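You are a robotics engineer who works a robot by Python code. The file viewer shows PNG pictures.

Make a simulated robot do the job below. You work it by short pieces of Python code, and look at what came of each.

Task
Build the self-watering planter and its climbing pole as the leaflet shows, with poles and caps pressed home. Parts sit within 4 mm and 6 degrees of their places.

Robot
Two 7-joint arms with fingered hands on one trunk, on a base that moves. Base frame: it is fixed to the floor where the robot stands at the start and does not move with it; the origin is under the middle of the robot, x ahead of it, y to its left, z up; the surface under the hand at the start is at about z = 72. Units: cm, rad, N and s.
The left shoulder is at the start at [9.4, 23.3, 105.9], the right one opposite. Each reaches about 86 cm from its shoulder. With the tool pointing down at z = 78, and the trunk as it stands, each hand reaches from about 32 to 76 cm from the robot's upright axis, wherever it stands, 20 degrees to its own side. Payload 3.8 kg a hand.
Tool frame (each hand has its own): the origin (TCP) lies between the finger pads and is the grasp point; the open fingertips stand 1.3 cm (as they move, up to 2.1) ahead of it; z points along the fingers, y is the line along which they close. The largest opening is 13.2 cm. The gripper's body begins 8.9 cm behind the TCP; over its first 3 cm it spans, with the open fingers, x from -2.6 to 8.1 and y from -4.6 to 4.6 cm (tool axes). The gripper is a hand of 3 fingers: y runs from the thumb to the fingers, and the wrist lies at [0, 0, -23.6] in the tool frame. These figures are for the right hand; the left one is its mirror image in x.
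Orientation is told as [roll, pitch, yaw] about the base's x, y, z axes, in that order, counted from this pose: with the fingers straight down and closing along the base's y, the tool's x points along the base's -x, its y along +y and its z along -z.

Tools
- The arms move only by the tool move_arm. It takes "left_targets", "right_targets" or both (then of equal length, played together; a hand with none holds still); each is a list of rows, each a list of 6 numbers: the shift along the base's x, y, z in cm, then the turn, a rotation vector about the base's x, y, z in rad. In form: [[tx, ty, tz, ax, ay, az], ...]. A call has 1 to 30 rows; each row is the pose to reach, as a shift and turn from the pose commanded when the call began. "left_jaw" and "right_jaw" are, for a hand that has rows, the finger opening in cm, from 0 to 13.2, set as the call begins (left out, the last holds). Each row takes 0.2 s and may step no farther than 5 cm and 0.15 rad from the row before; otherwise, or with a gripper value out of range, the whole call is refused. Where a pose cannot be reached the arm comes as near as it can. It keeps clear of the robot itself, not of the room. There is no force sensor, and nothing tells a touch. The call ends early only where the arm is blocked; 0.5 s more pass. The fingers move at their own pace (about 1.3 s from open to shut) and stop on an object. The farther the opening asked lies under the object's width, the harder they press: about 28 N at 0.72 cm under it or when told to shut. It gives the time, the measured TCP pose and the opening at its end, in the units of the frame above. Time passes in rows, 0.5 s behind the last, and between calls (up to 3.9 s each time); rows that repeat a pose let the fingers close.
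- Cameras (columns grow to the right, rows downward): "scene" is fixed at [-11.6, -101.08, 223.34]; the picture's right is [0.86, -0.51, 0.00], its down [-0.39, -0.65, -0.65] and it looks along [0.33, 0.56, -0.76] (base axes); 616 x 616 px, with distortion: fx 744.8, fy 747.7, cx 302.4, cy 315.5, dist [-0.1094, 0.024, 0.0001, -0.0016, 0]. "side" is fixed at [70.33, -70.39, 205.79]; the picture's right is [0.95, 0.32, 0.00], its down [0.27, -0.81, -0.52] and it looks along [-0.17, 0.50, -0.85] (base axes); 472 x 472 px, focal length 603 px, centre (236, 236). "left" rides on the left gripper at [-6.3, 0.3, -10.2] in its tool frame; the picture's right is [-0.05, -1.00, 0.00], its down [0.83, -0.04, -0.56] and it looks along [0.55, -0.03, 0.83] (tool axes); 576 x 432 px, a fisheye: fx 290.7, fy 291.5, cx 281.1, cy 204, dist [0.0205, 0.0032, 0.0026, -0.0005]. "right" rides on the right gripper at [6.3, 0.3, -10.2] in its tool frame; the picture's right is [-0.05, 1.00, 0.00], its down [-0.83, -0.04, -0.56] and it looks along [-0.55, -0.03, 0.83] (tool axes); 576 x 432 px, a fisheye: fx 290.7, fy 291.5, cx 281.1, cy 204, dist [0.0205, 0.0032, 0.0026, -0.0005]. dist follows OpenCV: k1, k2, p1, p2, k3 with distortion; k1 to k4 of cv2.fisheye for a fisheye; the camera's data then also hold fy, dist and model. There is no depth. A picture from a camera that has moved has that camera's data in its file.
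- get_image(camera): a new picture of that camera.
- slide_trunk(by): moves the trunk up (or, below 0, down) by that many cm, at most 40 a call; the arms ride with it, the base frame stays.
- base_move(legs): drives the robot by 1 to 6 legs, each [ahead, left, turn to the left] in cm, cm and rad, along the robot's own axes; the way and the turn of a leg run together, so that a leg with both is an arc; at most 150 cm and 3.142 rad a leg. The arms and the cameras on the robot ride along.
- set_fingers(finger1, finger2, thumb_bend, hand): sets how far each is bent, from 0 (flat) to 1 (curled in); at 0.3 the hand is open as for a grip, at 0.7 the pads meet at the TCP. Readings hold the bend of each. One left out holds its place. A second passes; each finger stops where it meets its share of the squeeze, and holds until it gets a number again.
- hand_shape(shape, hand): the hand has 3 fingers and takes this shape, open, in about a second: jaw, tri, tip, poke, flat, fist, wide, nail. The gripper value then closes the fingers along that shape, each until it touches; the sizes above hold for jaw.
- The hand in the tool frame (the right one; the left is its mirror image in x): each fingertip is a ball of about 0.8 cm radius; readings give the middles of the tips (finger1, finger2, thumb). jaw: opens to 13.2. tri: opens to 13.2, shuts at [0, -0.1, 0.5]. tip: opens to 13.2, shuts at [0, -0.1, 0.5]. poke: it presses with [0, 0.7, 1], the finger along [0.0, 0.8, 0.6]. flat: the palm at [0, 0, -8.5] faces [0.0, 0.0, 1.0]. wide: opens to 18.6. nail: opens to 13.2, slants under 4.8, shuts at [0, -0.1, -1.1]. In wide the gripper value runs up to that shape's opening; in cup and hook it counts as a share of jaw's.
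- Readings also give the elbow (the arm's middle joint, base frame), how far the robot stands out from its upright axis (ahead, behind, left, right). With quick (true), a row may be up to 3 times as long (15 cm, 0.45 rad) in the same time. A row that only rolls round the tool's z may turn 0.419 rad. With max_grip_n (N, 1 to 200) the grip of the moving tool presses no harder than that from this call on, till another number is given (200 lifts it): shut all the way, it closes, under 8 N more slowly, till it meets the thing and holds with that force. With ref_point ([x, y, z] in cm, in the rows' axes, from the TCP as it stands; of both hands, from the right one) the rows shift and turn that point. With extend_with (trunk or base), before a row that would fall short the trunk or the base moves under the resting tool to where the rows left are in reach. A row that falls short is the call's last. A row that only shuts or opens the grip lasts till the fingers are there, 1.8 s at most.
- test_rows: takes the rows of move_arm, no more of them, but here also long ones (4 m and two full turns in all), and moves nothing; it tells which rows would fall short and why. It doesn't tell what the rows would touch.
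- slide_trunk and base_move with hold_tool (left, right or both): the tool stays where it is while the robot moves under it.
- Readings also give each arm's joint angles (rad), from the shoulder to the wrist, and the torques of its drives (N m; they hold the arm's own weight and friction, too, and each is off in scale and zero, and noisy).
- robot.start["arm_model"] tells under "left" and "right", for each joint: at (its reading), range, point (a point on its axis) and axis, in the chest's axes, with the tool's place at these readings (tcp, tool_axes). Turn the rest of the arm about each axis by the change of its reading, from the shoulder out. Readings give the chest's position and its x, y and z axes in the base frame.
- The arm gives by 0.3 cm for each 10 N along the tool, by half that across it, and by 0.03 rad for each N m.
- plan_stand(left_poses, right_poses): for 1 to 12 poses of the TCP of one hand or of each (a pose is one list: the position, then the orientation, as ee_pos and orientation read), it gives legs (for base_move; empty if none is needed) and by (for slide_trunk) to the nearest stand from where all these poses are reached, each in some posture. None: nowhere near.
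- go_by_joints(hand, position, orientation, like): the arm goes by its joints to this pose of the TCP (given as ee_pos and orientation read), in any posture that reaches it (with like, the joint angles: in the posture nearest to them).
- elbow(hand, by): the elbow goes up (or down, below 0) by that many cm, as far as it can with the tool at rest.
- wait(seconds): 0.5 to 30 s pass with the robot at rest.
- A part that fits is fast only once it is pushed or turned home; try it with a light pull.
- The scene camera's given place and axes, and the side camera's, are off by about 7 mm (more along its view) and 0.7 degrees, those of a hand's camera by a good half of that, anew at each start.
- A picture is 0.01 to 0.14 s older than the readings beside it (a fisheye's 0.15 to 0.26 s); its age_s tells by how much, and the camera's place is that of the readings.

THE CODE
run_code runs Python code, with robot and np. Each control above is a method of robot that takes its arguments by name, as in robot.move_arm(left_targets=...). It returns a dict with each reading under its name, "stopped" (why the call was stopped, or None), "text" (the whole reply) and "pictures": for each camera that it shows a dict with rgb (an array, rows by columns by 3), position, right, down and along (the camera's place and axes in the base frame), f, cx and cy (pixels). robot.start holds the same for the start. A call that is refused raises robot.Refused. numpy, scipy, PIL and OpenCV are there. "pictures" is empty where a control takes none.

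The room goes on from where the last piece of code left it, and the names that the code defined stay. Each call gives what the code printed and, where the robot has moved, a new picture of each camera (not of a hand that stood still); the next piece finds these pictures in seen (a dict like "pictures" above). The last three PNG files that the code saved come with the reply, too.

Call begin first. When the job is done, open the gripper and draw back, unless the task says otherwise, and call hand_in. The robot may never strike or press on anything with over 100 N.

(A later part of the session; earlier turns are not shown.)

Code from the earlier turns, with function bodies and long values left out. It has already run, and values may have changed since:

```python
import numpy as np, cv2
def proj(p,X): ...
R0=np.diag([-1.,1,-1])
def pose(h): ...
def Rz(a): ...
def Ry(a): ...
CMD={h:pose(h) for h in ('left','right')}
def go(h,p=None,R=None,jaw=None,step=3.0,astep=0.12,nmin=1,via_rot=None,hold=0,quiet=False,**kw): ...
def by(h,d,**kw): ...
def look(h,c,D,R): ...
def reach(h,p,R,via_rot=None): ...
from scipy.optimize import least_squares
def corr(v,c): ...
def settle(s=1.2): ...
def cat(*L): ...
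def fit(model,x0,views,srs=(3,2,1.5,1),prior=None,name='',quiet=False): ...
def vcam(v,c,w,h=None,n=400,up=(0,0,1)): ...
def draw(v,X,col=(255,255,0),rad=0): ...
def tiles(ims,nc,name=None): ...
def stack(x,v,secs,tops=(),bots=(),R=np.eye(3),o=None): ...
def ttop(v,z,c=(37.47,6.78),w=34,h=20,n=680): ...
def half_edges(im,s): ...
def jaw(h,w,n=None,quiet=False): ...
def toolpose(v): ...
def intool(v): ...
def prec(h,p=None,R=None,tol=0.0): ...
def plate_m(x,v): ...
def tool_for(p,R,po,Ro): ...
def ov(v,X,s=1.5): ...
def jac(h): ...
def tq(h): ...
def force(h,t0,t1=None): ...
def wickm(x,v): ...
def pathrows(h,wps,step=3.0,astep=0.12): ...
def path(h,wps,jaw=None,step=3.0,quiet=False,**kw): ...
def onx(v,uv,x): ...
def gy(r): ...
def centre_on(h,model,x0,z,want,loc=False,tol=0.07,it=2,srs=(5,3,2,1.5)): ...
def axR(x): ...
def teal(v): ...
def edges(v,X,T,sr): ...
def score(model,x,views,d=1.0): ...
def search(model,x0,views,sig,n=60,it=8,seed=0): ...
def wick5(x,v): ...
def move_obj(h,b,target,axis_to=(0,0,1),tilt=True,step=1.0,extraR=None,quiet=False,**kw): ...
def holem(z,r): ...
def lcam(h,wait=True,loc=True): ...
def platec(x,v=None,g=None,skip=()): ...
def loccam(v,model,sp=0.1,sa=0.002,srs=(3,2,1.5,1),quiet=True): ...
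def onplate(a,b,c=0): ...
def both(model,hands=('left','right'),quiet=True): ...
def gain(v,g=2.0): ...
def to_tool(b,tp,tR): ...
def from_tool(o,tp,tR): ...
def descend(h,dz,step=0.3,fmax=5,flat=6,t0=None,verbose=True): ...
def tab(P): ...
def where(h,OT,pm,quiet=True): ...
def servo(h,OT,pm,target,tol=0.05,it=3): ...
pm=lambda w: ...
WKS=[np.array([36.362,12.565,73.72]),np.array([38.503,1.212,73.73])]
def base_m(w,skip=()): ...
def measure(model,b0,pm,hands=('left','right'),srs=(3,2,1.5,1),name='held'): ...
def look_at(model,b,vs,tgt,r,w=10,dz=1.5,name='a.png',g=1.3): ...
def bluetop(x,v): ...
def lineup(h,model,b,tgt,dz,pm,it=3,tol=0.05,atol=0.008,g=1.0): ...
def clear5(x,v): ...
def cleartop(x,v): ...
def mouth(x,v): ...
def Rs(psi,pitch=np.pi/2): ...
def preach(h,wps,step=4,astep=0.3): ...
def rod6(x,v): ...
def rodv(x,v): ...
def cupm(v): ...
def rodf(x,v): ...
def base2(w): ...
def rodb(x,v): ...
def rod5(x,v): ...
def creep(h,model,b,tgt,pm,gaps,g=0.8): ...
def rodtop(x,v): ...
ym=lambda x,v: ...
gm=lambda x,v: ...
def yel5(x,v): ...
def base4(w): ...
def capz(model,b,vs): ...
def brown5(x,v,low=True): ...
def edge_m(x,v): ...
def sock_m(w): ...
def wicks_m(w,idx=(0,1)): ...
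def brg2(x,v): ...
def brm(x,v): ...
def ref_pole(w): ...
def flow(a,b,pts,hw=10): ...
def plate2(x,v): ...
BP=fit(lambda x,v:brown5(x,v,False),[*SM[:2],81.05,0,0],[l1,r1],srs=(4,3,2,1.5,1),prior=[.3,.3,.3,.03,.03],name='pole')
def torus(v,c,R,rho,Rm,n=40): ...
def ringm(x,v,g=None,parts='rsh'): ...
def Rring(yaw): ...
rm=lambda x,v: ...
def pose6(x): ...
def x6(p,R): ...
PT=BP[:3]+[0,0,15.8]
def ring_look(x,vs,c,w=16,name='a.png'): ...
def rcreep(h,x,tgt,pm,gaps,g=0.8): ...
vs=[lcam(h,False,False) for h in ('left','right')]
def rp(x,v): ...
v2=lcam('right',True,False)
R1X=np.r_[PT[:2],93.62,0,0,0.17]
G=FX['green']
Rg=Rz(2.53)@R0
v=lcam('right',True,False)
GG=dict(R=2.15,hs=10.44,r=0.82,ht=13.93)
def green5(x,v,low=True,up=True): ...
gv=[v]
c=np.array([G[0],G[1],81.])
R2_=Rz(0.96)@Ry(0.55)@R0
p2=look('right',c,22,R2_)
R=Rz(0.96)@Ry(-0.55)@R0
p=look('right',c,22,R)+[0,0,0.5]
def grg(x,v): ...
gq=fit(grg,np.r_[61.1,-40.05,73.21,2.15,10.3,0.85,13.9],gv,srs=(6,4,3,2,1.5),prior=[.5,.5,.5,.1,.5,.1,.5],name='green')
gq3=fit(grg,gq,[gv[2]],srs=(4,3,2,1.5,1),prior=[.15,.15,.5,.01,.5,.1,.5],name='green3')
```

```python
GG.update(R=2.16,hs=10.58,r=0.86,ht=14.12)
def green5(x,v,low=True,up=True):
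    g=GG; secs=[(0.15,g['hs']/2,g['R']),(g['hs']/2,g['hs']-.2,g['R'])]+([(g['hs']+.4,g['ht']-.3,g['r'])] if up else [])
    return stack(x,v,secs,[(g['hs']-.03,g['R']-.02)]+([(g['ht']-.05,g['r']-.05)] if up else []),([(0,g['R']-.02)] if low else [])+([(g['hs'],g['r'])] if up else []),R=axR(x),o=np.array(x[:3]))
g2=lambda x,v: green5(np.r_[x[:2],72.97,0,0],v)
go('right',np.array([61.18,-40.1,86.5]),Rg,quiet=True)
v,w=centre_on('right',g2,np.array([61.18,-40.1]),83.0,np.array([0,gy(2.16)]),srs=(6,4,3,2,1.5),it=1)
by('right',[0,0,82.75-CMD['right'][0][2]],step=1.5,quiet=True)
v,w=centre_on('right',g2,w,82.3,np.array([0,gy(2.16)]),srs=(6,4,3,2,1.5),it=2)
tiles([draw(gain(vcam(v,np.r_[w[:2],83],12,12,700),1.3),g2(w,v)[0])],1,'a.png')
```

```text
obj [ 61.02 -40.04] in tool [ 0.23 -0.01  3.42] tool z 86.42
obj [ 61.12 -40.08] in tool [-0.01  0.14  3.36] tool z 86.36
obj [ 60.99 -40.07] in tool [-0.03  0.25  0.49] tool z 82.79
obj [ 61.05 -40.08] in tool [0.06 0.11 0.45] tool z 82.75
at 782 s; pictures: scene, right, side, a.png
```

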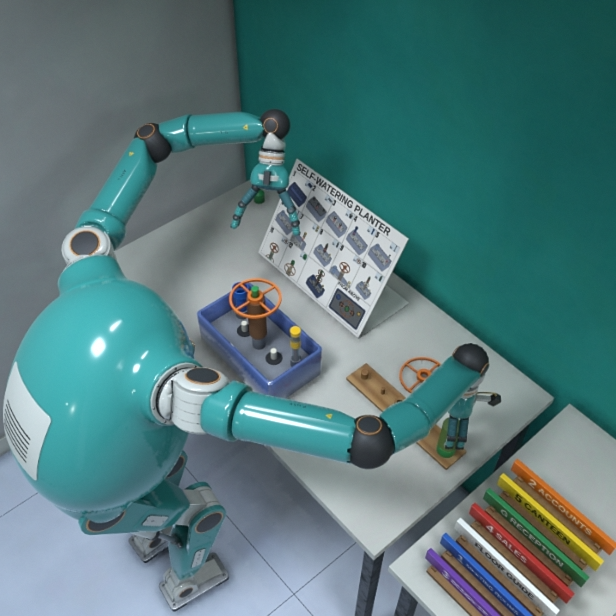

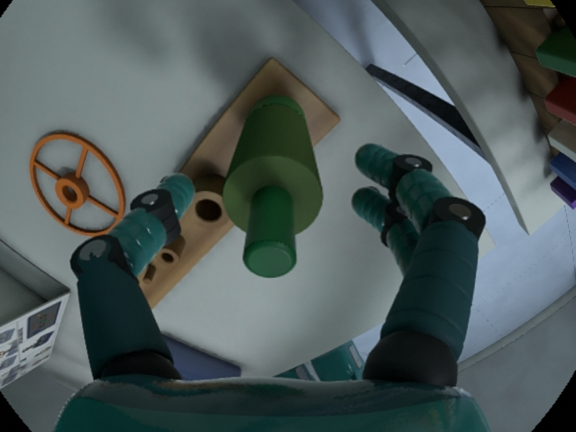

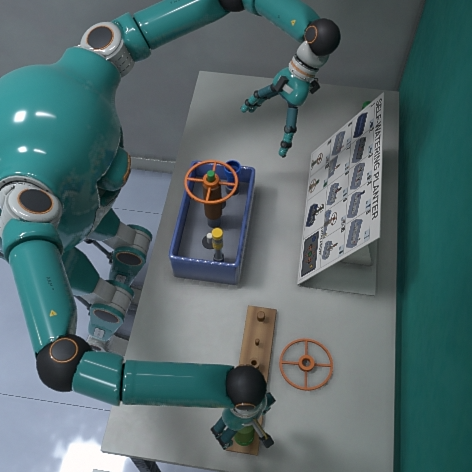

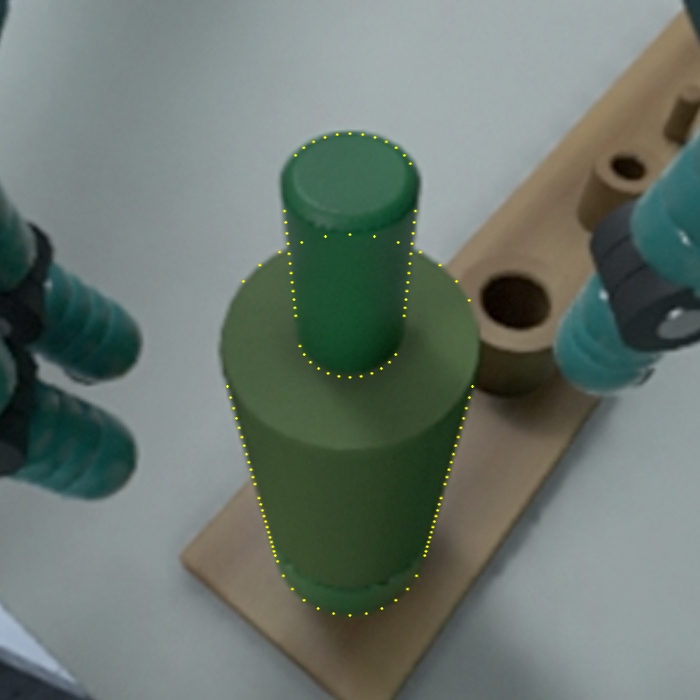

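```python
jaw('right',4.9,n=7); jaw('right',0,n=7); jaw('right',0,n=18)
t0=tq('right')
for k in range(4):
    by('right',[0,0,0.8],quiet=True,nmin=2); print(force('right',t0))
v=lcam('right',True,False)
gx=fit(green5,np.r_[w[:2],72.97+3.2,0,0],[v],srs=(6,4,3,2,1.5),prior=[.3,.3,.3,.03,.03],name='green')
tiles([draw(gain(vcam(v,np.r_[w[:2],85],14,14,700),1.3),green5(gx,v)[0])],1,'a.png')
```

```text
right gap 4.85 tips [[1.27, 3.22, 0.44], [-1.21, 3.19, 0.47], [-0.09, -3.39, 0.48]] bend [0.56, 0.55, 0.55]
right gap 3.74 tips [[1.19, 2.59, 0.54], [-1.2, 2.69, 0.48], [-0.02, -2.79, 0.36]] bend [0.59, 0.59, 0.59]
right gap 3.69 tips [[1.19, 2.59, 0.54], [-1.24, 2.59, 0.47], [0.01, -2.67, 0.37]] bend [0.6, 0.59, 0.59]
[-0.42 -0.34  0.59]
[-0.43 -0.58 -0.31]
[-0.23 -0.33 -0.13]
[-0.24 -0.68 -0.06]
green [61.011, -40.23, 76.185, 0.007, -0.013] inl 0.66 med 0.24
at 790 s; pictures: scene, right, side, a.png
```

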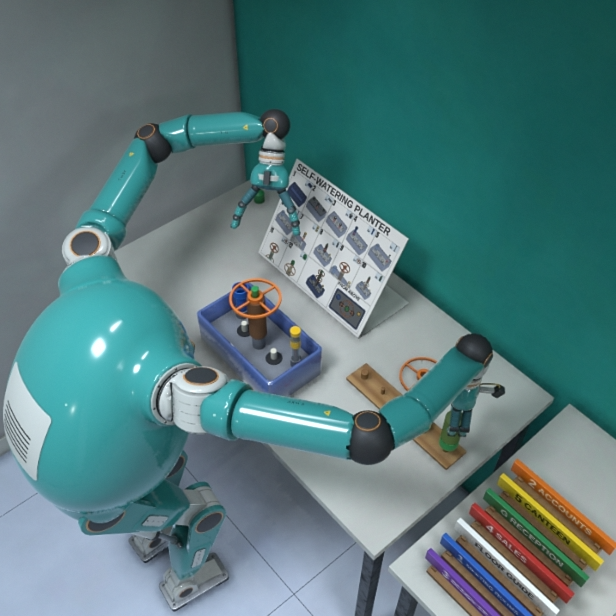

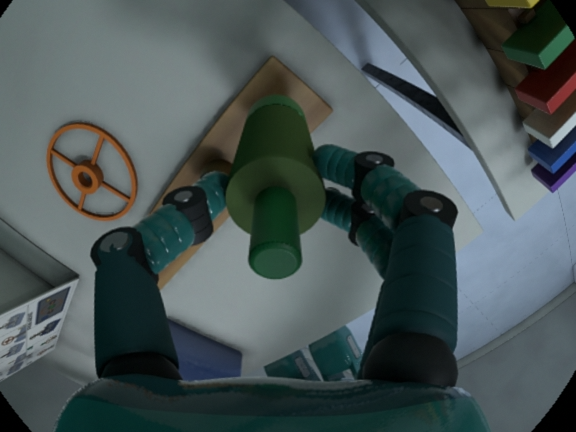

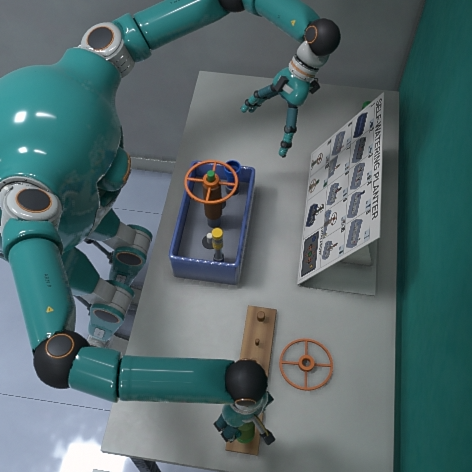

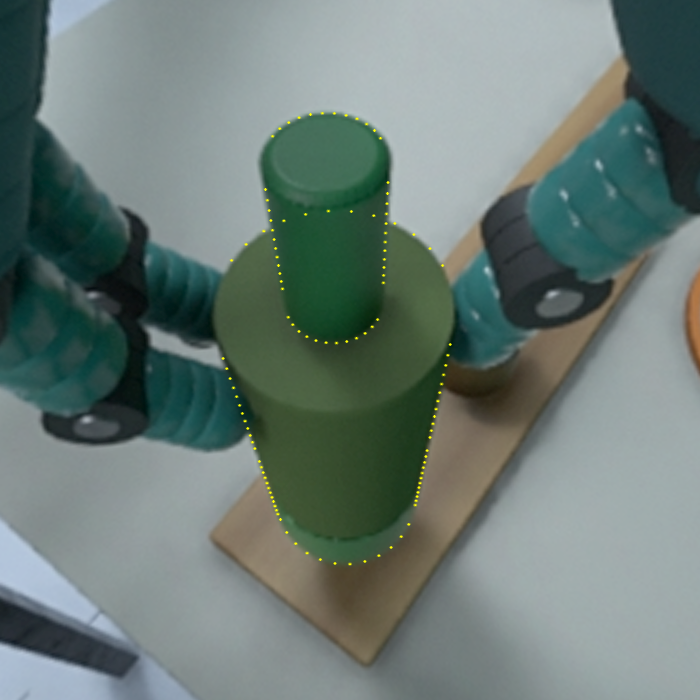

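```python
def pin_ref(w): return stack(BP,w,[(14.1,15.55,0.87)],[(15.78,0.82)],[],o=BP[:3])
def ring_pin(y,v):   # y: ring pose(6) ; pin fixed
    return cat(ringm(y,v),pin_ref(v))
# joint fit: per-view camera shifts + ring pose, pin fixed
def jointfit(model,y0,vs,prior,sp=0.15,sa=0.002,srs=(8,5,3,2,1.5,1)):
    y=np.array(y0,float); n=len(y); cs=np.zeros((len(vs),6)); pr=np.array([sp]*3+[sa]*3)
    for sr in srs:
        E=[]
        for v,c in zip(vs,cs):
            w=corr(v,c); X,T=model(y,w); E.append(edges(w,X,T,sr))
        def f(z):
            out=[(z[:n]-y0)/prior]
            for i,(v,(e,nn,wt)) in enumerate(zip(vs,E)):
                c=z[n+6*i:n+6*i+6]; w=corr(v,c); X,_=model(z[:n],corr(v,cs[i]))
                out+=[((proj(w,X)-e)*nn).sum(1)*wt/0.5,c/pr]
            return np.concatenate(out)
        s=least_squares(f,np.r_[y,cs.ravel()],loss='cauchy' if sr<2.5 else 'soft_l1',x_scale=np.r_[prior,np.tile(pr,len(vs))]); y=s.x[:n]; cs=s.x[n:].reshape(-1,6)
    return y,[corr(v,c) for v,c in zip(vs,cs)],cs
y,ws,cs=jointfit(ring_pin,R1X,[vs[0],vs[1],v2],np.array([.1,.1,.1,.02,.02,.05]))
print(y,y[:2]-PT[:2]); print(cs[:,:3])
tiles([draw(draw(gain(vcam(v,PT-[0,0,2],13,13,600),1.3),ringm(y,v)[0]),pin_ref(v)[0],(255,0,0)) for v in ws],3,'a.png')
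by('right',[0,0,6],step=2,quiet=True)
tp,tR=toolpose(v); 
go('right',np.array([58,-36,110]),Rg,step=3,quiet=True)
go('right',np.array([37.34,6.66,110.5]),Rg,step=3)
```

```text
[37.29  6.61 93.49  0.01 -0.    0.17] [-0.04 -0.04]
[[ 0.02  0.57  0.29]
 [ 0.02 -0.4   0.23]
 [ 0.04 -0.45  0.16]]
right at [ 37.44   6.49 110.41] err [ 0.1  -0.17 -0.09] aerr [-0.1  0.1 -0.1] gap 3.63 t 796.1
at 796 s; pictures: scene, right, side, a.png
```

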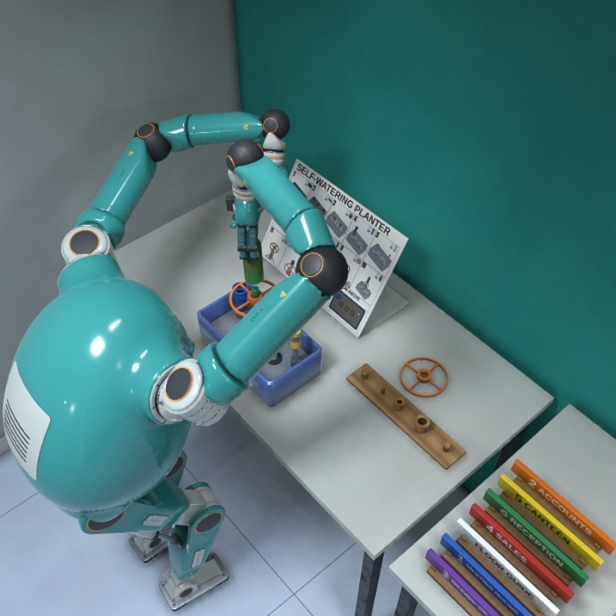

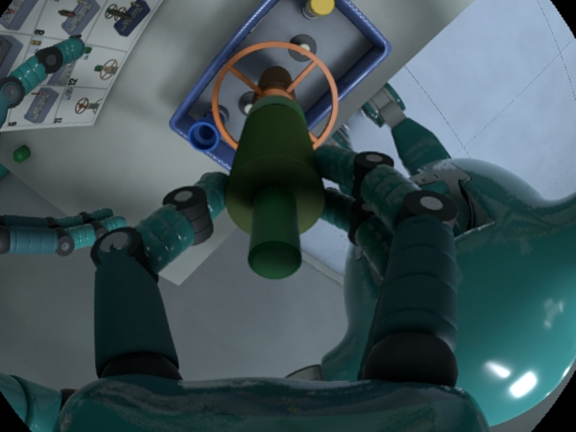

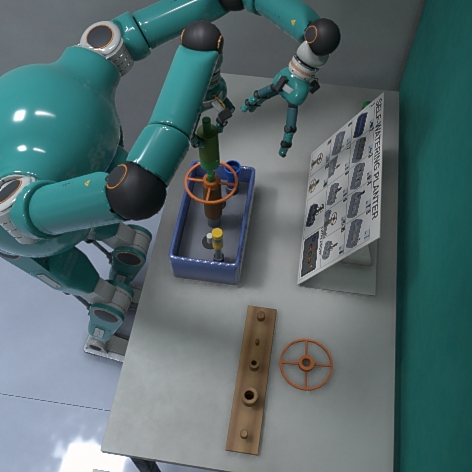

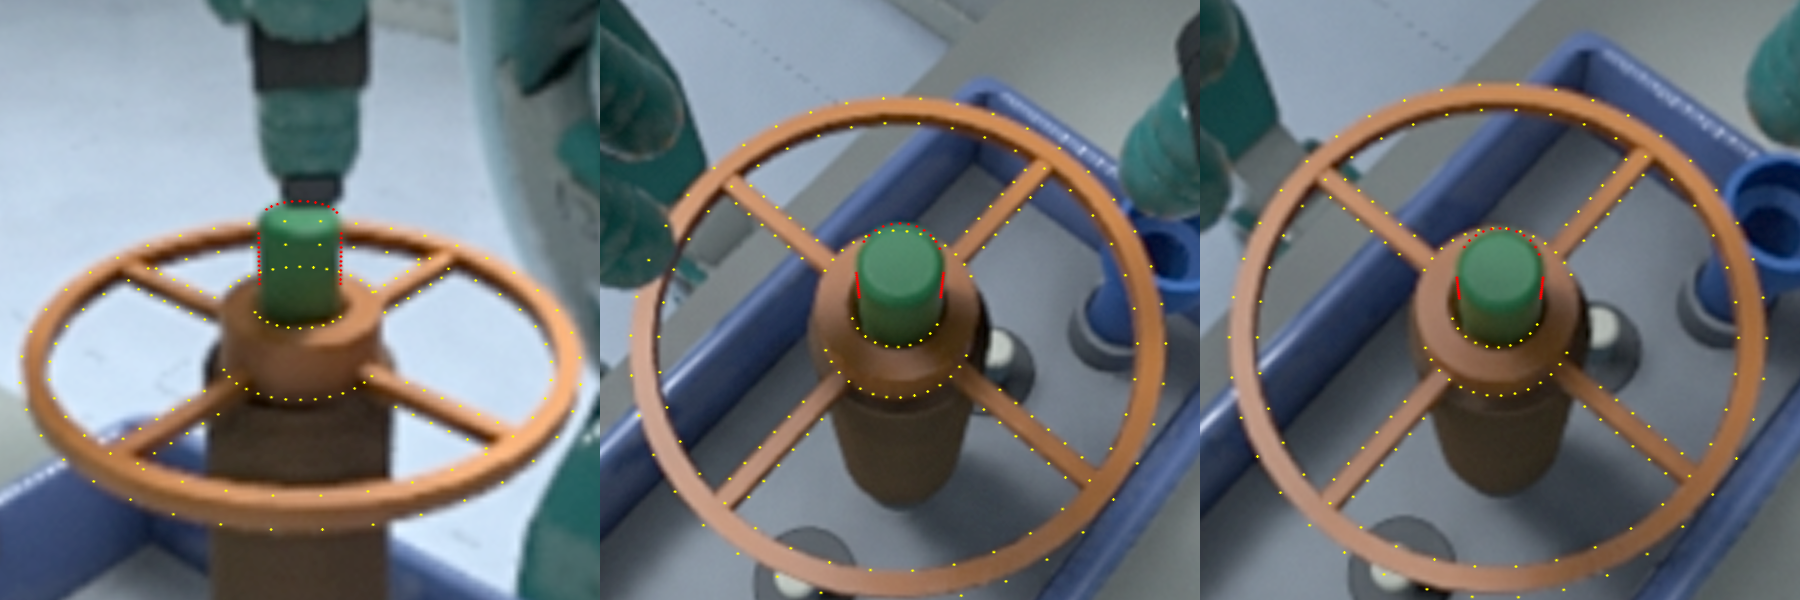

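```python
def jointfit(model,y0,vs,prior,sp=0.15,sa=0.003,srs=(6,4,3,2,1.5,1),name=None):
    y0=np.array(y0,float); prior=np.array(prior,float); y=y0.copy(); n=len(y); cs=np.zeros((len(vs),6)); pr=np.array([sp]*3+[sa]*3)
    for sr in srs:
        E=[]
        for v,c in zip(vs,cs):
            w=corr(v,c); X,T=model(y,w); E.append(edges(w,X,T,sr))
            for k in ('_f','_t'):
                if k in w: v[k]=w[k]
        W0=[corr(v,c) for v,c in zip(vs,cs)]; s0=max(0.5,sr/4)
        def f(z):
            out=[(z[:n]-y0)/prior]
            for i,(v,(e,nn,wt)) in enumerate(zip(vs,E)):
                c=z[n+6*i:n+6*i+6]; X,_=model(z[:n],W0[i]); r=((proj(corr(v,c),X)-e)*nn).sum(1)/s0
                out+=[0.6*wt*np.sign(r)*np.sqrt(np.log1p(r*r)),c/pr]
            return np.concatenate(out)
        s=least_squares(f,np.r_[y,cs.ravel()],x_scale=np.r_[prior,np.tile(pr,len(vs))]); y=s.x[:n]; cs=s.x[n:].reshape(-1,6)
    if name: print(name,np.round(y,3).tolist(),'cam',np.round(cs[:,:3],2).tolist())
    return y,[corr(v,c) for v,c in zip(vs,cs)],cs
y,ws,cs=jointfit(ring_pin,R1X,[vs[0],vs[1],v2],[.1,.1,.1,.02,.02,.05],srs=(8,5,3,2,1.5,1),name='ring')
R1X=y.copy()
def ref2(w):
    if w['hand']=='left': return cat(ringm(R1X,w,parts='rs'),pin_ref(w),stack(BP,w,[(5,10.5,2.16)],[],[],o=BP[:3]))
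    return ringm(R1X,w,parts='rs')
def gfit(g0,name='green',up=True,w=16,zc=99):
    settle(); vv=[lcam(h,False,False) for h in ('left','right')]
    m=lambda x,v: cat(green5(x,v,up=(up and v['hand']=='right')),ref2(v))
    g,ws,cs=jointfit(m,g0,vv,[.3,.3,.3,.03,.03],srs=(8,5,3,2,1.5,1),name=name)
    tiles([draw(draw(gain(vcam(v,np.r_[PT[:2],zc],w,w,650),1.3),green5(g,v)[0]),ref2(v)[0],(255,0,0)) for v in ws],2,'a.png')
    print('  off',g[:3]-PT,'tilt deg',g[3:]*57.3)
    return g,ws
gx,ws=gfit(np.r_[37.34,6.6,100.7,0.007,-0.013],w=24,zc=101)
```

```text
ring [37.299, 6.625, 93.606, 0.006, -0.001, 0.172] cam [[0.02, 0.08, 0.13], [0.0, -0.29, 0.12], [0.06, -0.32, 0.05]]
green [37.356, 6.517, 100.761, 0.009, -0.012] cam [[0.06, 0.06, 0.09], [-0.04, -0.14, -0.11]]
  off [ 0.02 -0.14  3.77] tilt deg [ 0.51 -0.68]
at 797 s; pictures: scene, side, a.png
```

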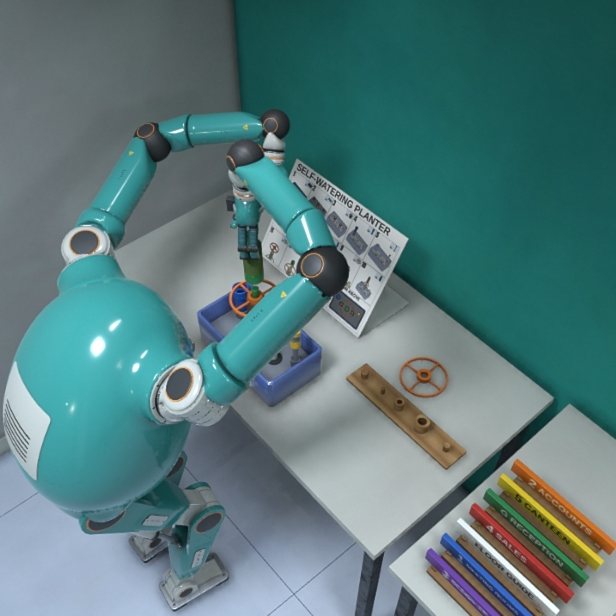

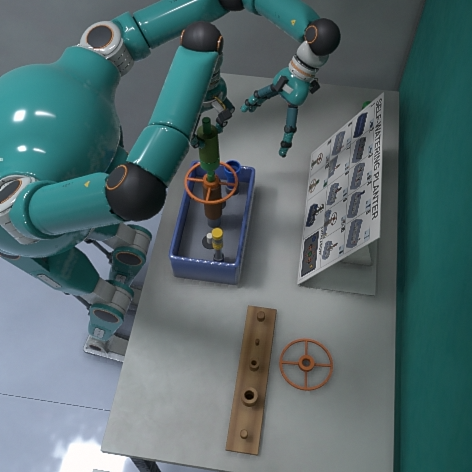

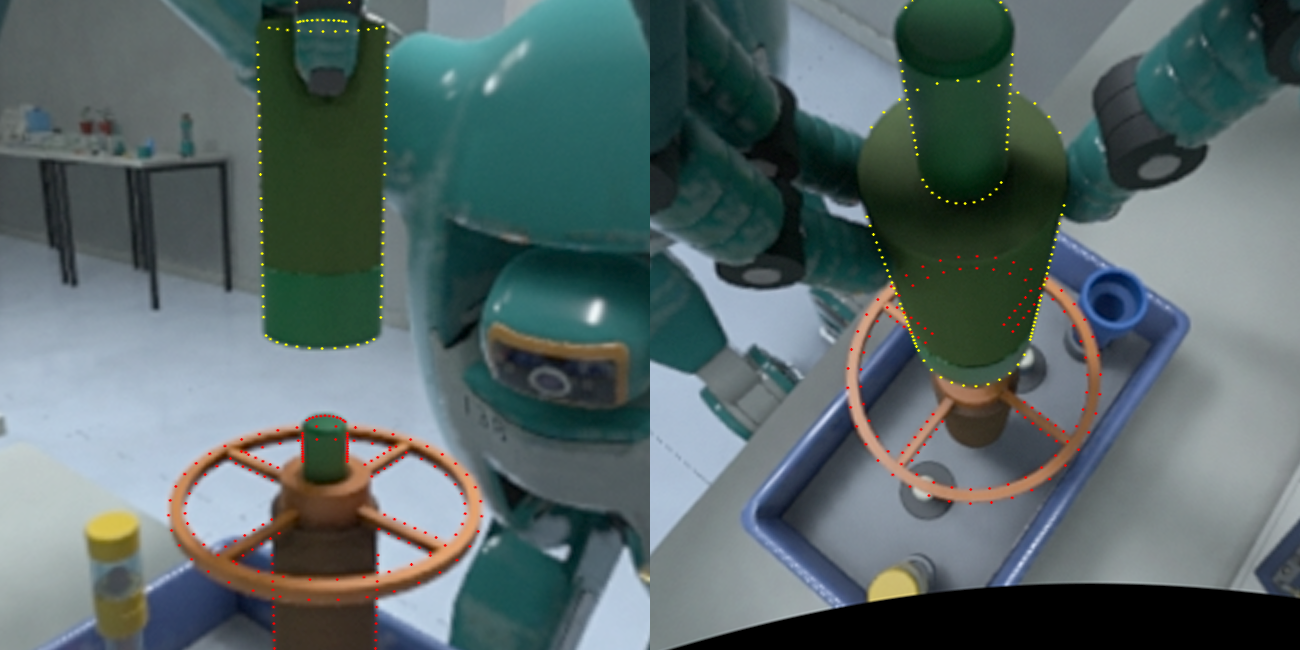

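```python
move_obj('right',gx,PT+[0,0,1.6],quiet=True)
gx,ws=gfit(np.r_[PT+[0,0,1.6],0,0],w=20,zc=100)
e=gx[:3]-PT; by('right',[-.8*e[0],-.8*e[1],0.5-e[2]],quiet=True,nmin=2)
gx,ws=gfit(np.r_[PT+[0,0,0.5],gx[3:]],w=14,zc=98)
```

```text
green [37.171, 6.647, 98.623, -0.009, 0.012] cam [[0.06, 0.08, 0.07], [0.0, -0.1, 0.0]]
  off [-0.16 -0.01  1.63] tilt deg [-0.49  0.7 ]
green [37.303, 6.752, 97.361, -0.011, 0.014] cam [[0.05, 0.09, 0.03], [0.03, -0.27, -0.0]]
  off [-0.03  0.09  0.37] tilt deg [-0.62  0.79]
at 801 s; pictures: scene, right, side, a.png
```

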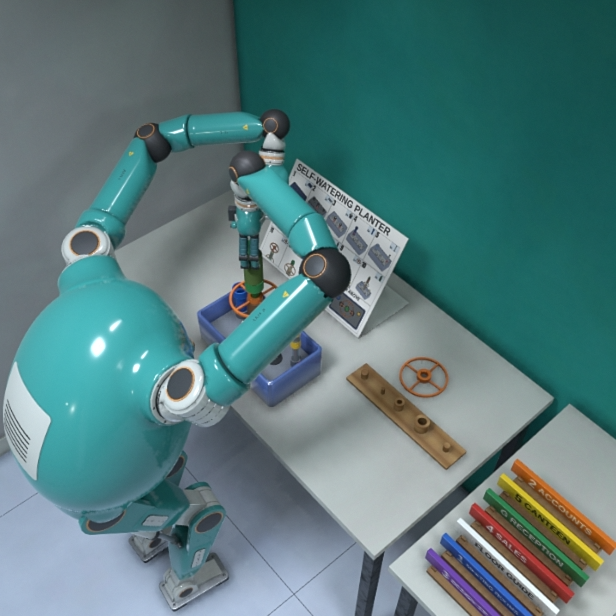

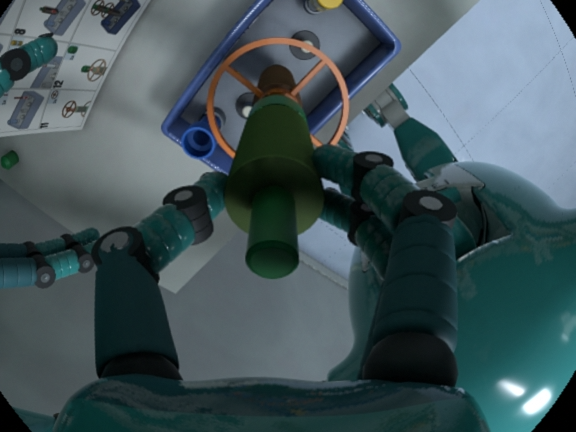

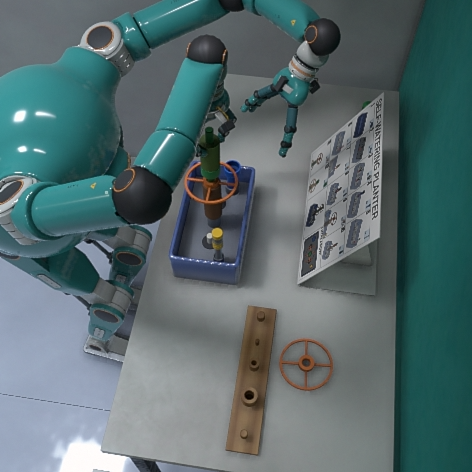

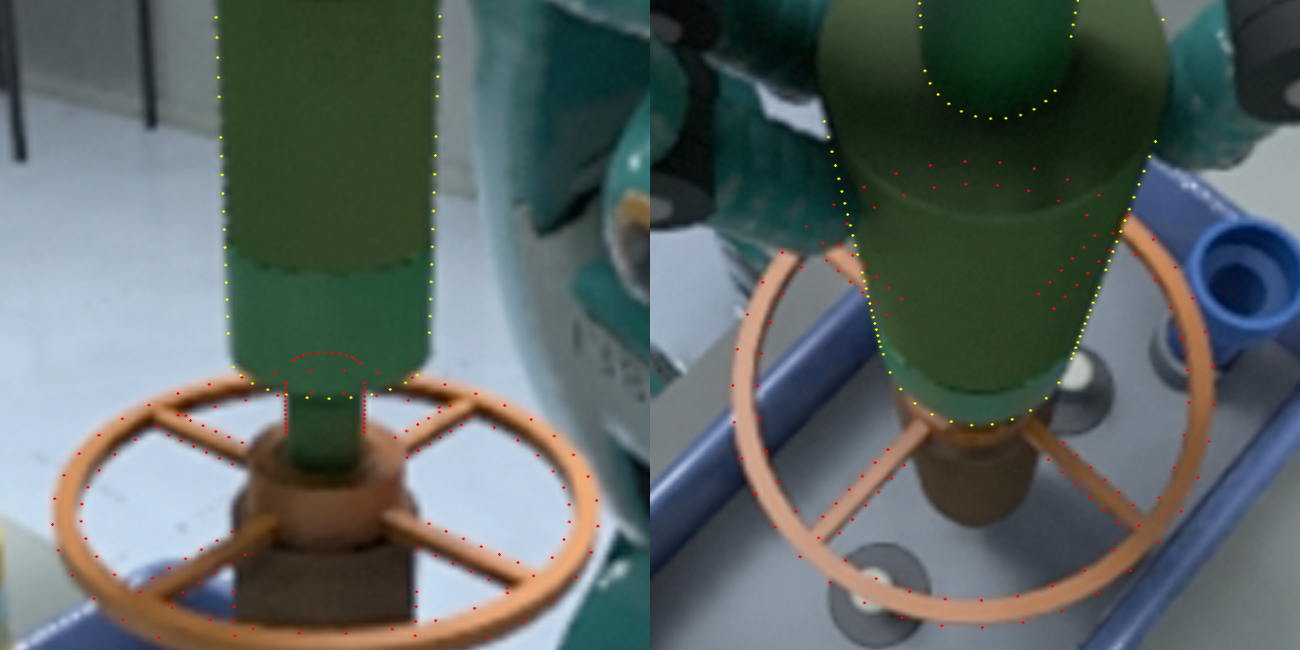

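```python
b=gx.copy(); b[3:]*=0.55
move_obj('right',b,PT+[0,0.01,0.55],quiet=True)
gx,ws=gfit(np.r_[PT+[0,0,0.5],0,0],w=14,zc=98)
```

```text
green [37.405, 6.683, 97.542, -0.001, 0.0] cam [[0.04, 0.07, 0.02], [0.05, -0.14, -0.01]]
  off [0.07 0.03 0.55] tilt deg [-0.04  0.03]
at 803 s; pictures: scene, side, a.png
```

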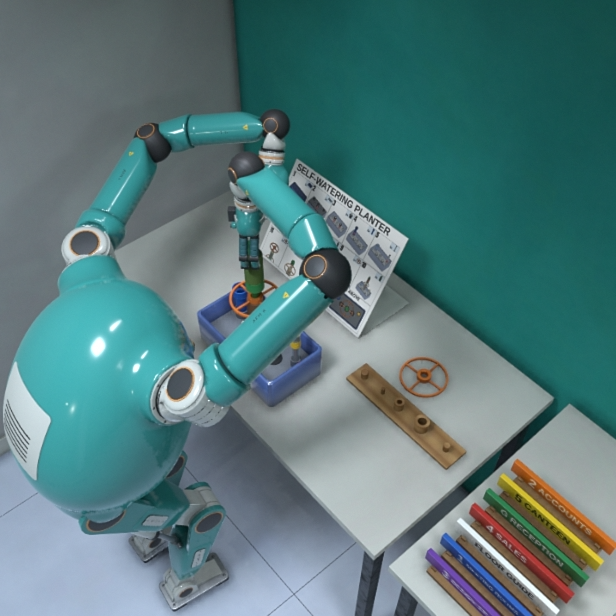

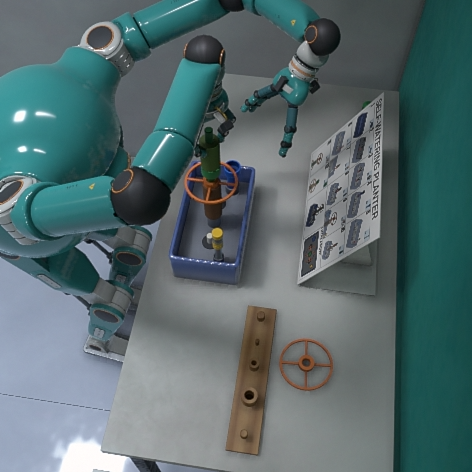

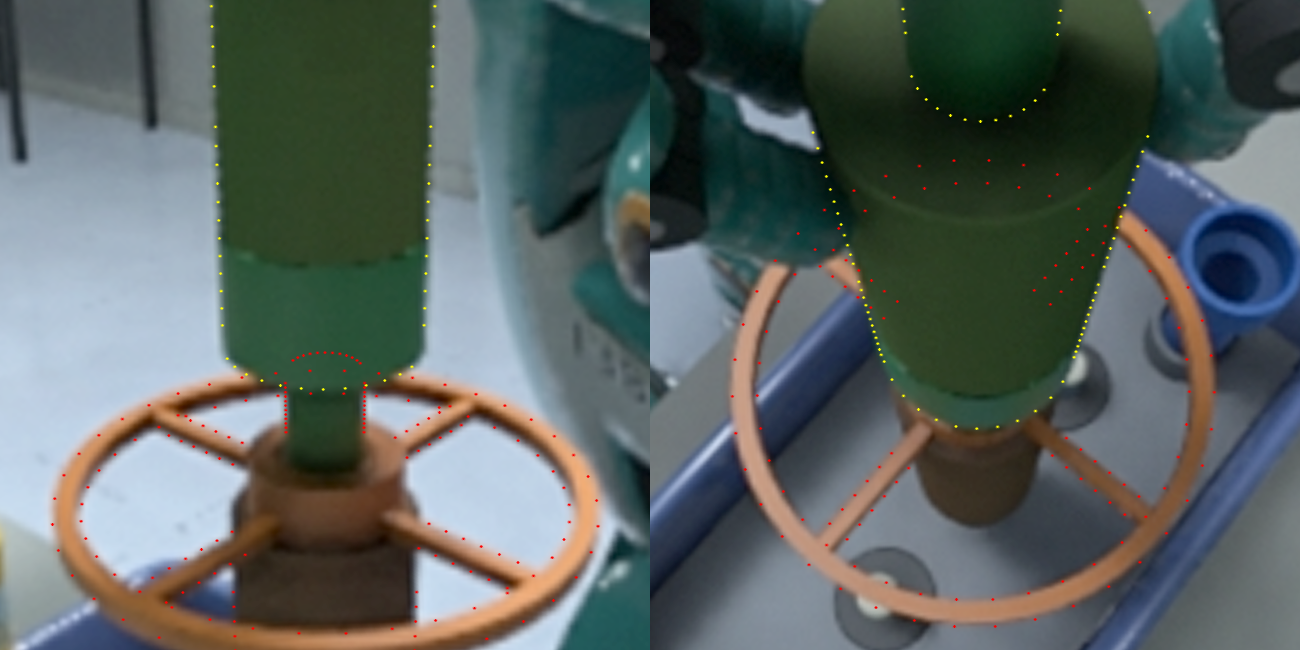

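```python
by('right',[-0.04,-0.02,-0.15],quiet=True,nmin=2)
done,t0=descend('right',1.4,step=0.2,fmax=5,flat=5)
g0=gx.copy(); g0[2]-=done+0.15
gx,ws=gfit(g0,w=14,zc=97)
```

```text
0.20 z107.19 e0.15 F(-0.2 -0.0 0.0) | 0.40 z106.74 e-0.10 F(-0.2 -0.0 0.4) | 0.60 z106.66 e0.02 F(-0.1 -0.3 0.5) | 0.80 z106.40 e-0.04 F(-0.1 -0.3 0.4) | 1.00 z106.22 e-0.02 F(0.0 -0.4 0.6) | 1.20 z106.13 e0.09 F(0.1 -0.5 0.6) | 1.40 z105.75 e-0.09 F(0.2 -0.7 0.8)
green [37.398, 6.637, 96.002, -0.001, 0.003] cam [[0.07, 0.09, 0.04], [0.13, -0.0, 0.07]]
  off [ 0.06 -0.02 -0.99] tilt deg [-0.03  0.15]
at 810 s; pictures: scene, right, side, a.png
```

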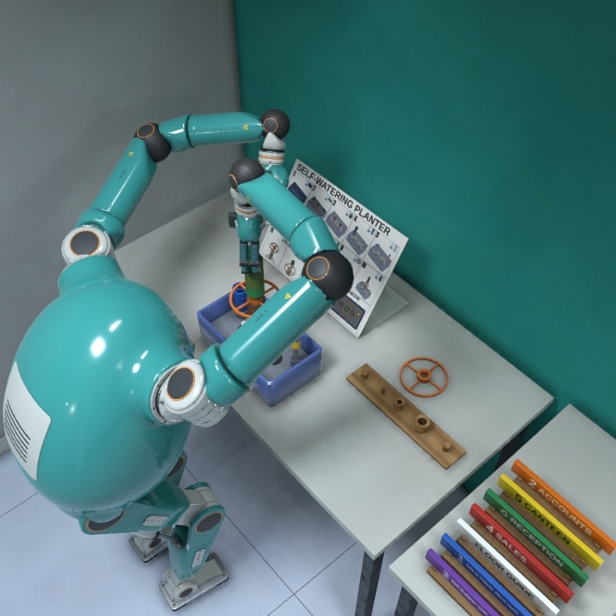

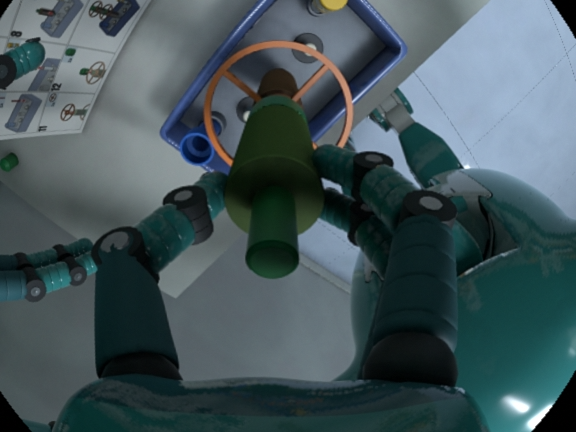

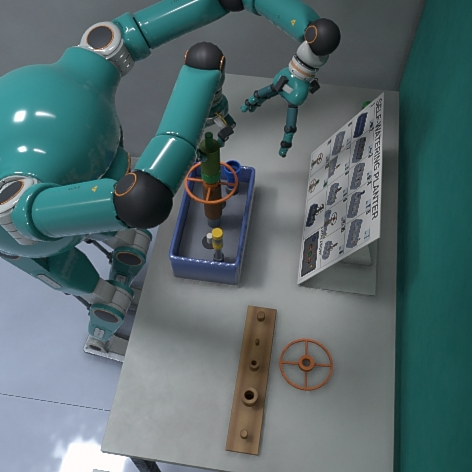

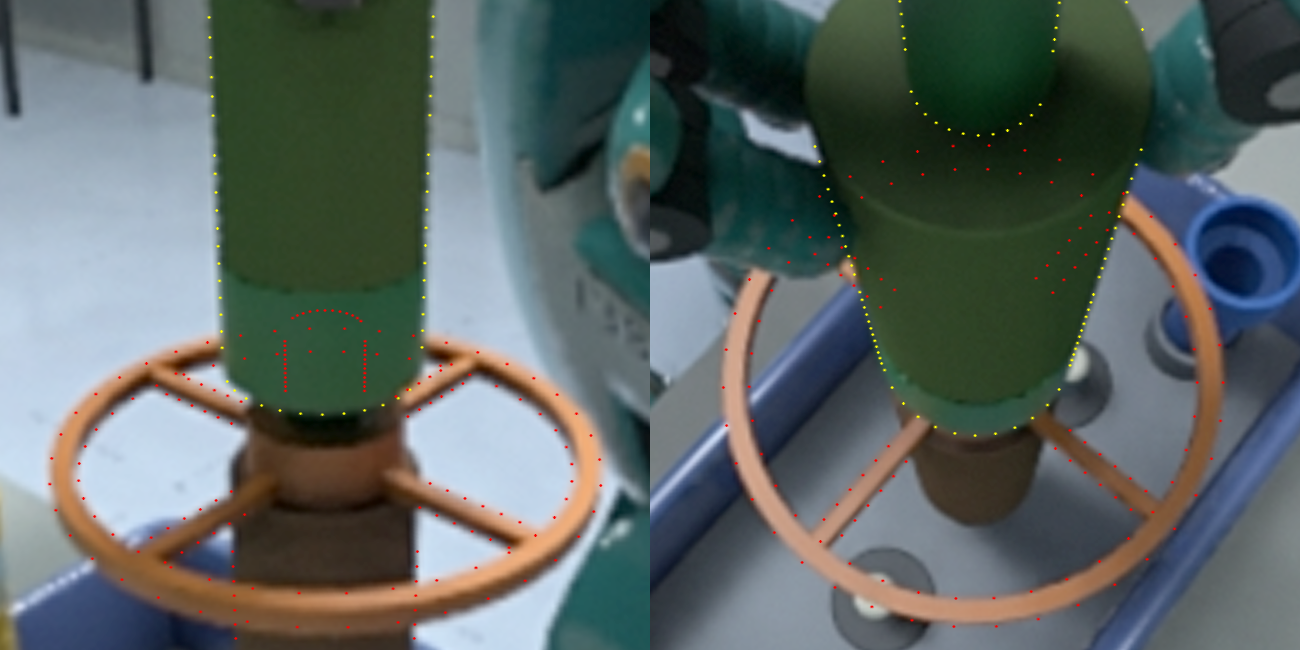

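```python
jaw('right',0,n=30)
done,t0=descend('right',1.6,step=0.2,fmax=8,flat=6,t0=t0)
g0=gx.copy(); g0[2]=max(g0[2]-done,95.0)
gx,ws=gfit(g0,w=14,zc=97); print(gx[2]-(R1X[2]+1.35))
```

```text
right gap 3.59 tips [[1.21, 2.54, 0.53], [-1.24, 2.59, 0.47], [0.0, -2.6, 0.42]] bend [0.6, 0.59, 0.59]
0.20 z105.79 e0.15 F(0.0 -0.7 0.7) | 0.40 z105.32 e-0.12 F(-0.1 -0.4 0.3) | 0.60 z105.19 e-0.05 F(-0.1 -0.3 0.3) | 0.80 z105.00 e-0.04 F(0.0 -0.3 0.2) | 1.00 z104.84 e0.00 F(0.1 -0.4 0.5) | 1.20 z104.73 e0.09 F(0.3 -0.3 0.3) | 1.40 z104.70 e0.26 F(0.6 -0.7 6.4) | 1.60 z104.71 e0.47 F(-1.0 -0.2 9.5) | STOP
green [37.356, 6.612, 94.916, 0.001, -0.001] cam [[0.06, 0.1, 0.0], [-0.04, -0.07, 0.1]]
  off [ 0.02 -0.05 -2.08] tilt deg [ 0.06 -0.07]
-0.04048297161308767
at 817 s; pictures: scene, right, side, a.png
```

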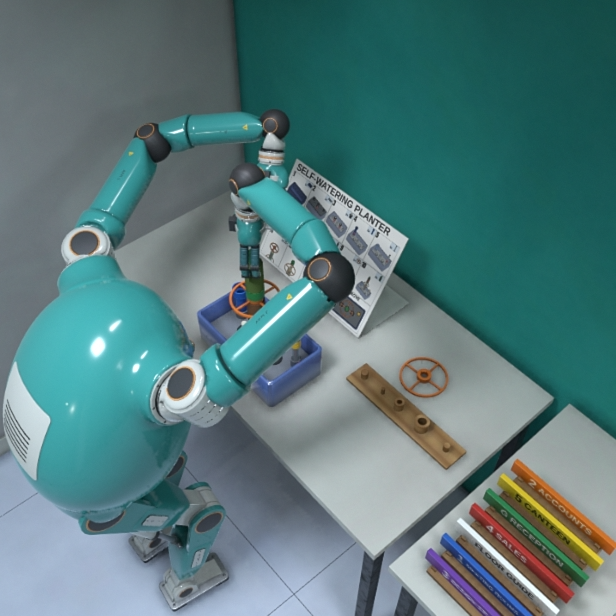

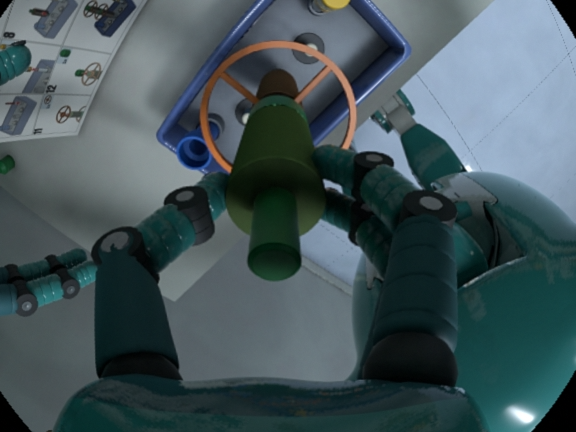

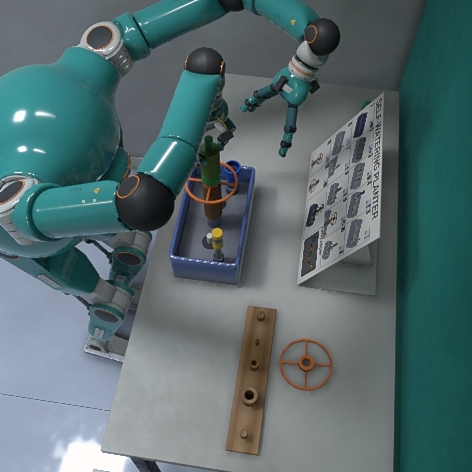

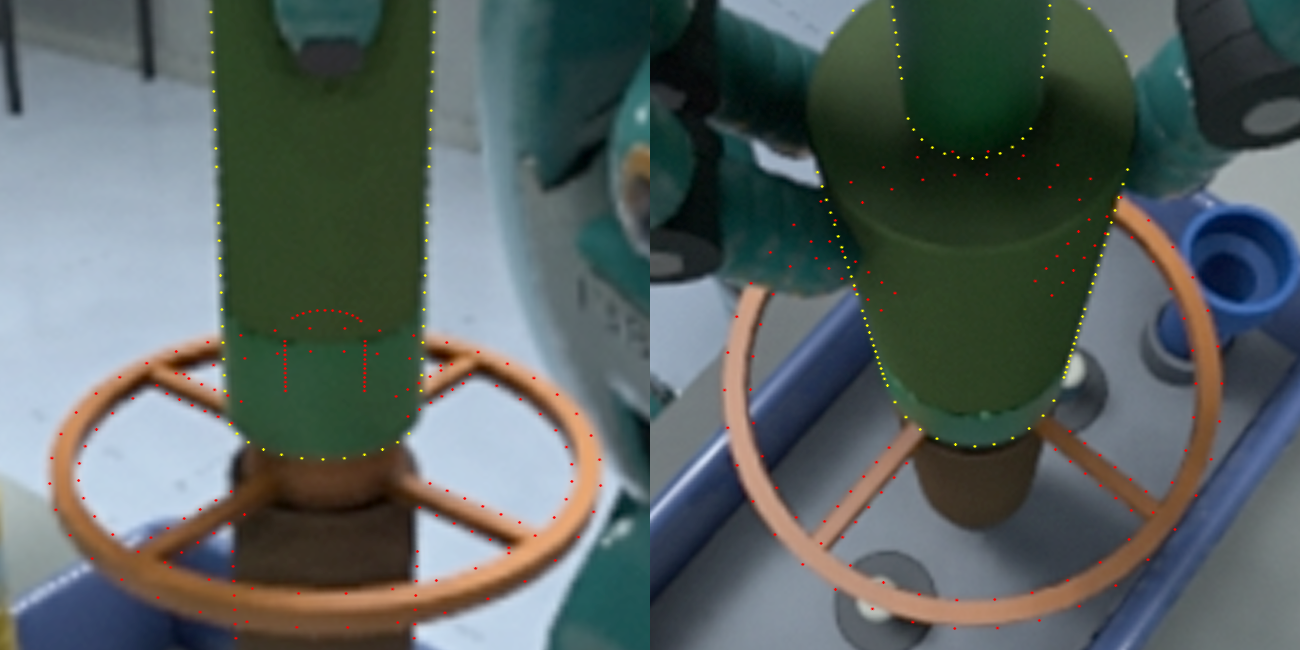

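```python
done2,t0=descend('right',1.2,step=0.15,fmax=24,flat=8,t0=t0)
robot.wait(seconds=0.8)
gx,ws=gfit(gx,w=14,zc=97); print(force('right',t0), pose('right')[0], CMD['right'][0])
```

```text
0.15 z104.70 e0.61 F(0.7 -1.1 10.6) | 0.30 z104.68 e0.74 F(-0.5 -1.2 15.9) | 0.45 z104.62 e0.83 F(1.3 -2.1 17.1) | 0.60 z104.60 e0.96 F(1.9 -2.3 21.3) | 0.75 z104.60 e1.11 F(1.1 -0.3 21.3) | 0.90 z104.57 e1.23 F(2.2 -2.6 25.4) | STOP
green [37.345, 6.618, 94.922, -0.002, -0.001] cam [[0.06, 0.1, 0.08], [0.01, -0.1, 0.02]]
  off [ 0.01 -0.04 -2.07] tilt deg [-0.11 -0.04]
[ 1.9  -2.32 24.86] [ 37.48   6.78 104.57] [ 37.49   6.73 103.34]
at 822 s; pictures: scene, side, a.png
```

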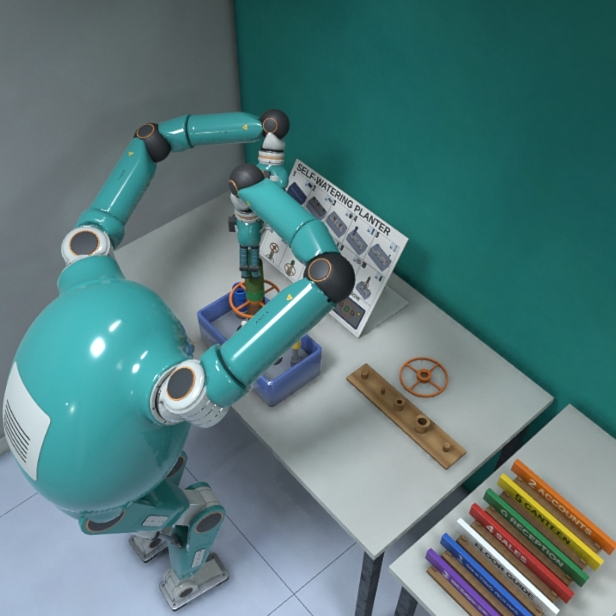

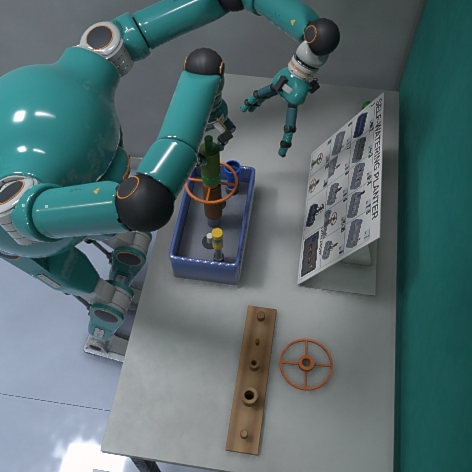

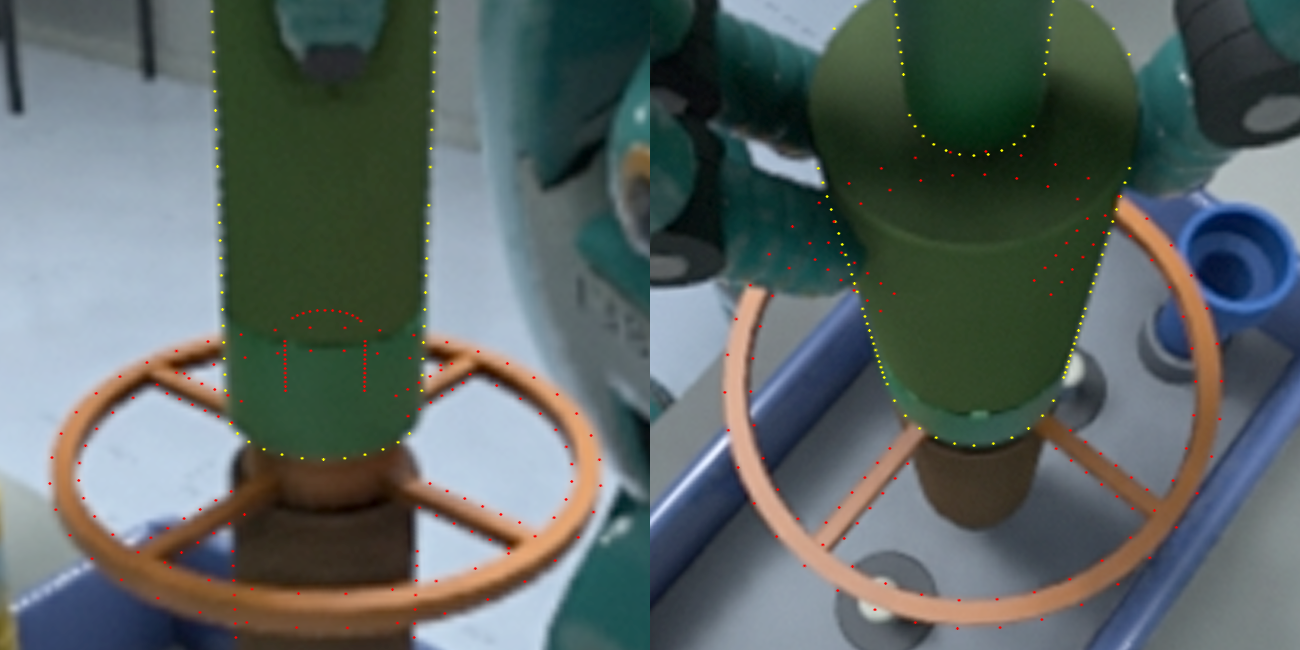

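```python
for k in range(4):
    by('right',[0,0,0.3],quiet=True,nmin=2); print(round(CMD['right'][0][2],2),pose('right')[0],force('right',t0))
a=lcam('left',True,False)
dl=(a['position']-PT); dl[2]=0; dl/=np.linalg.norm(dl); lat=np.array([-dl[1],dl[0],0])
pts=[np.r_[PT[:2],94.95]+dl*2.1, np.r_[PT[:2],93.9]+dl*5.8, np.r_[PT[:2],93.6]+dl*2.1, np.r_[PT[:2],81.2]+dl*2.1, np.r_[WKS[0][:2],WKS[0][2]+6],np.r_[WKS[1][:2],WKS[1][2]+6]]
for k in range(3):
    by('right',[0,0,0.15],quiet=True,nmin=2); b=lcam('left',True,False)
    print(round(CMD['right'][0][2],2),pose('right')[0],force('right',t0),flow(a,b,pts))
    f=flow(a,b,pts)
    if f[0] is not None and f[0]>0.15: break
tiles([gain(vcam(v,np.r_[PT[:2],94],14,14,600),1.3) for v in (a,b)],2,'a.png')
```

```text
103.64 [ 37.48   6.78 104.59] [ 2.11 -2.26 18.38]
103.94 [ 37.48   6.78 104.61] [ 1.92 -1.87 14.14]
104.24 [ 37.49   6.77 104.64] [ 1.42 -1.09  7.81]
104.54 [ 37.52   6.66 104.64] [ 1.07 -0.41  1.54]
104.69 [ 37.52   6.66 104.65] [ 0.48 -0.21  0.39] [0.02, 0.02, 0.02, -0.0, 0.01, 0.03]
104.84 [ 37.59   6.87 104.76] [ 0.14 -0.27 -3.1 ] [0.03, 0.07, 0.05, -0.03, -0.05, -0.04]
104.99 [ 37.62   6.78 104.8 ] [ 0.04 -0.32 -3.81] [0.1, 0.12, 0.11, -0.06, -0.04, -0.06]
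at 831 s; pictures: scene, side, a.png
```

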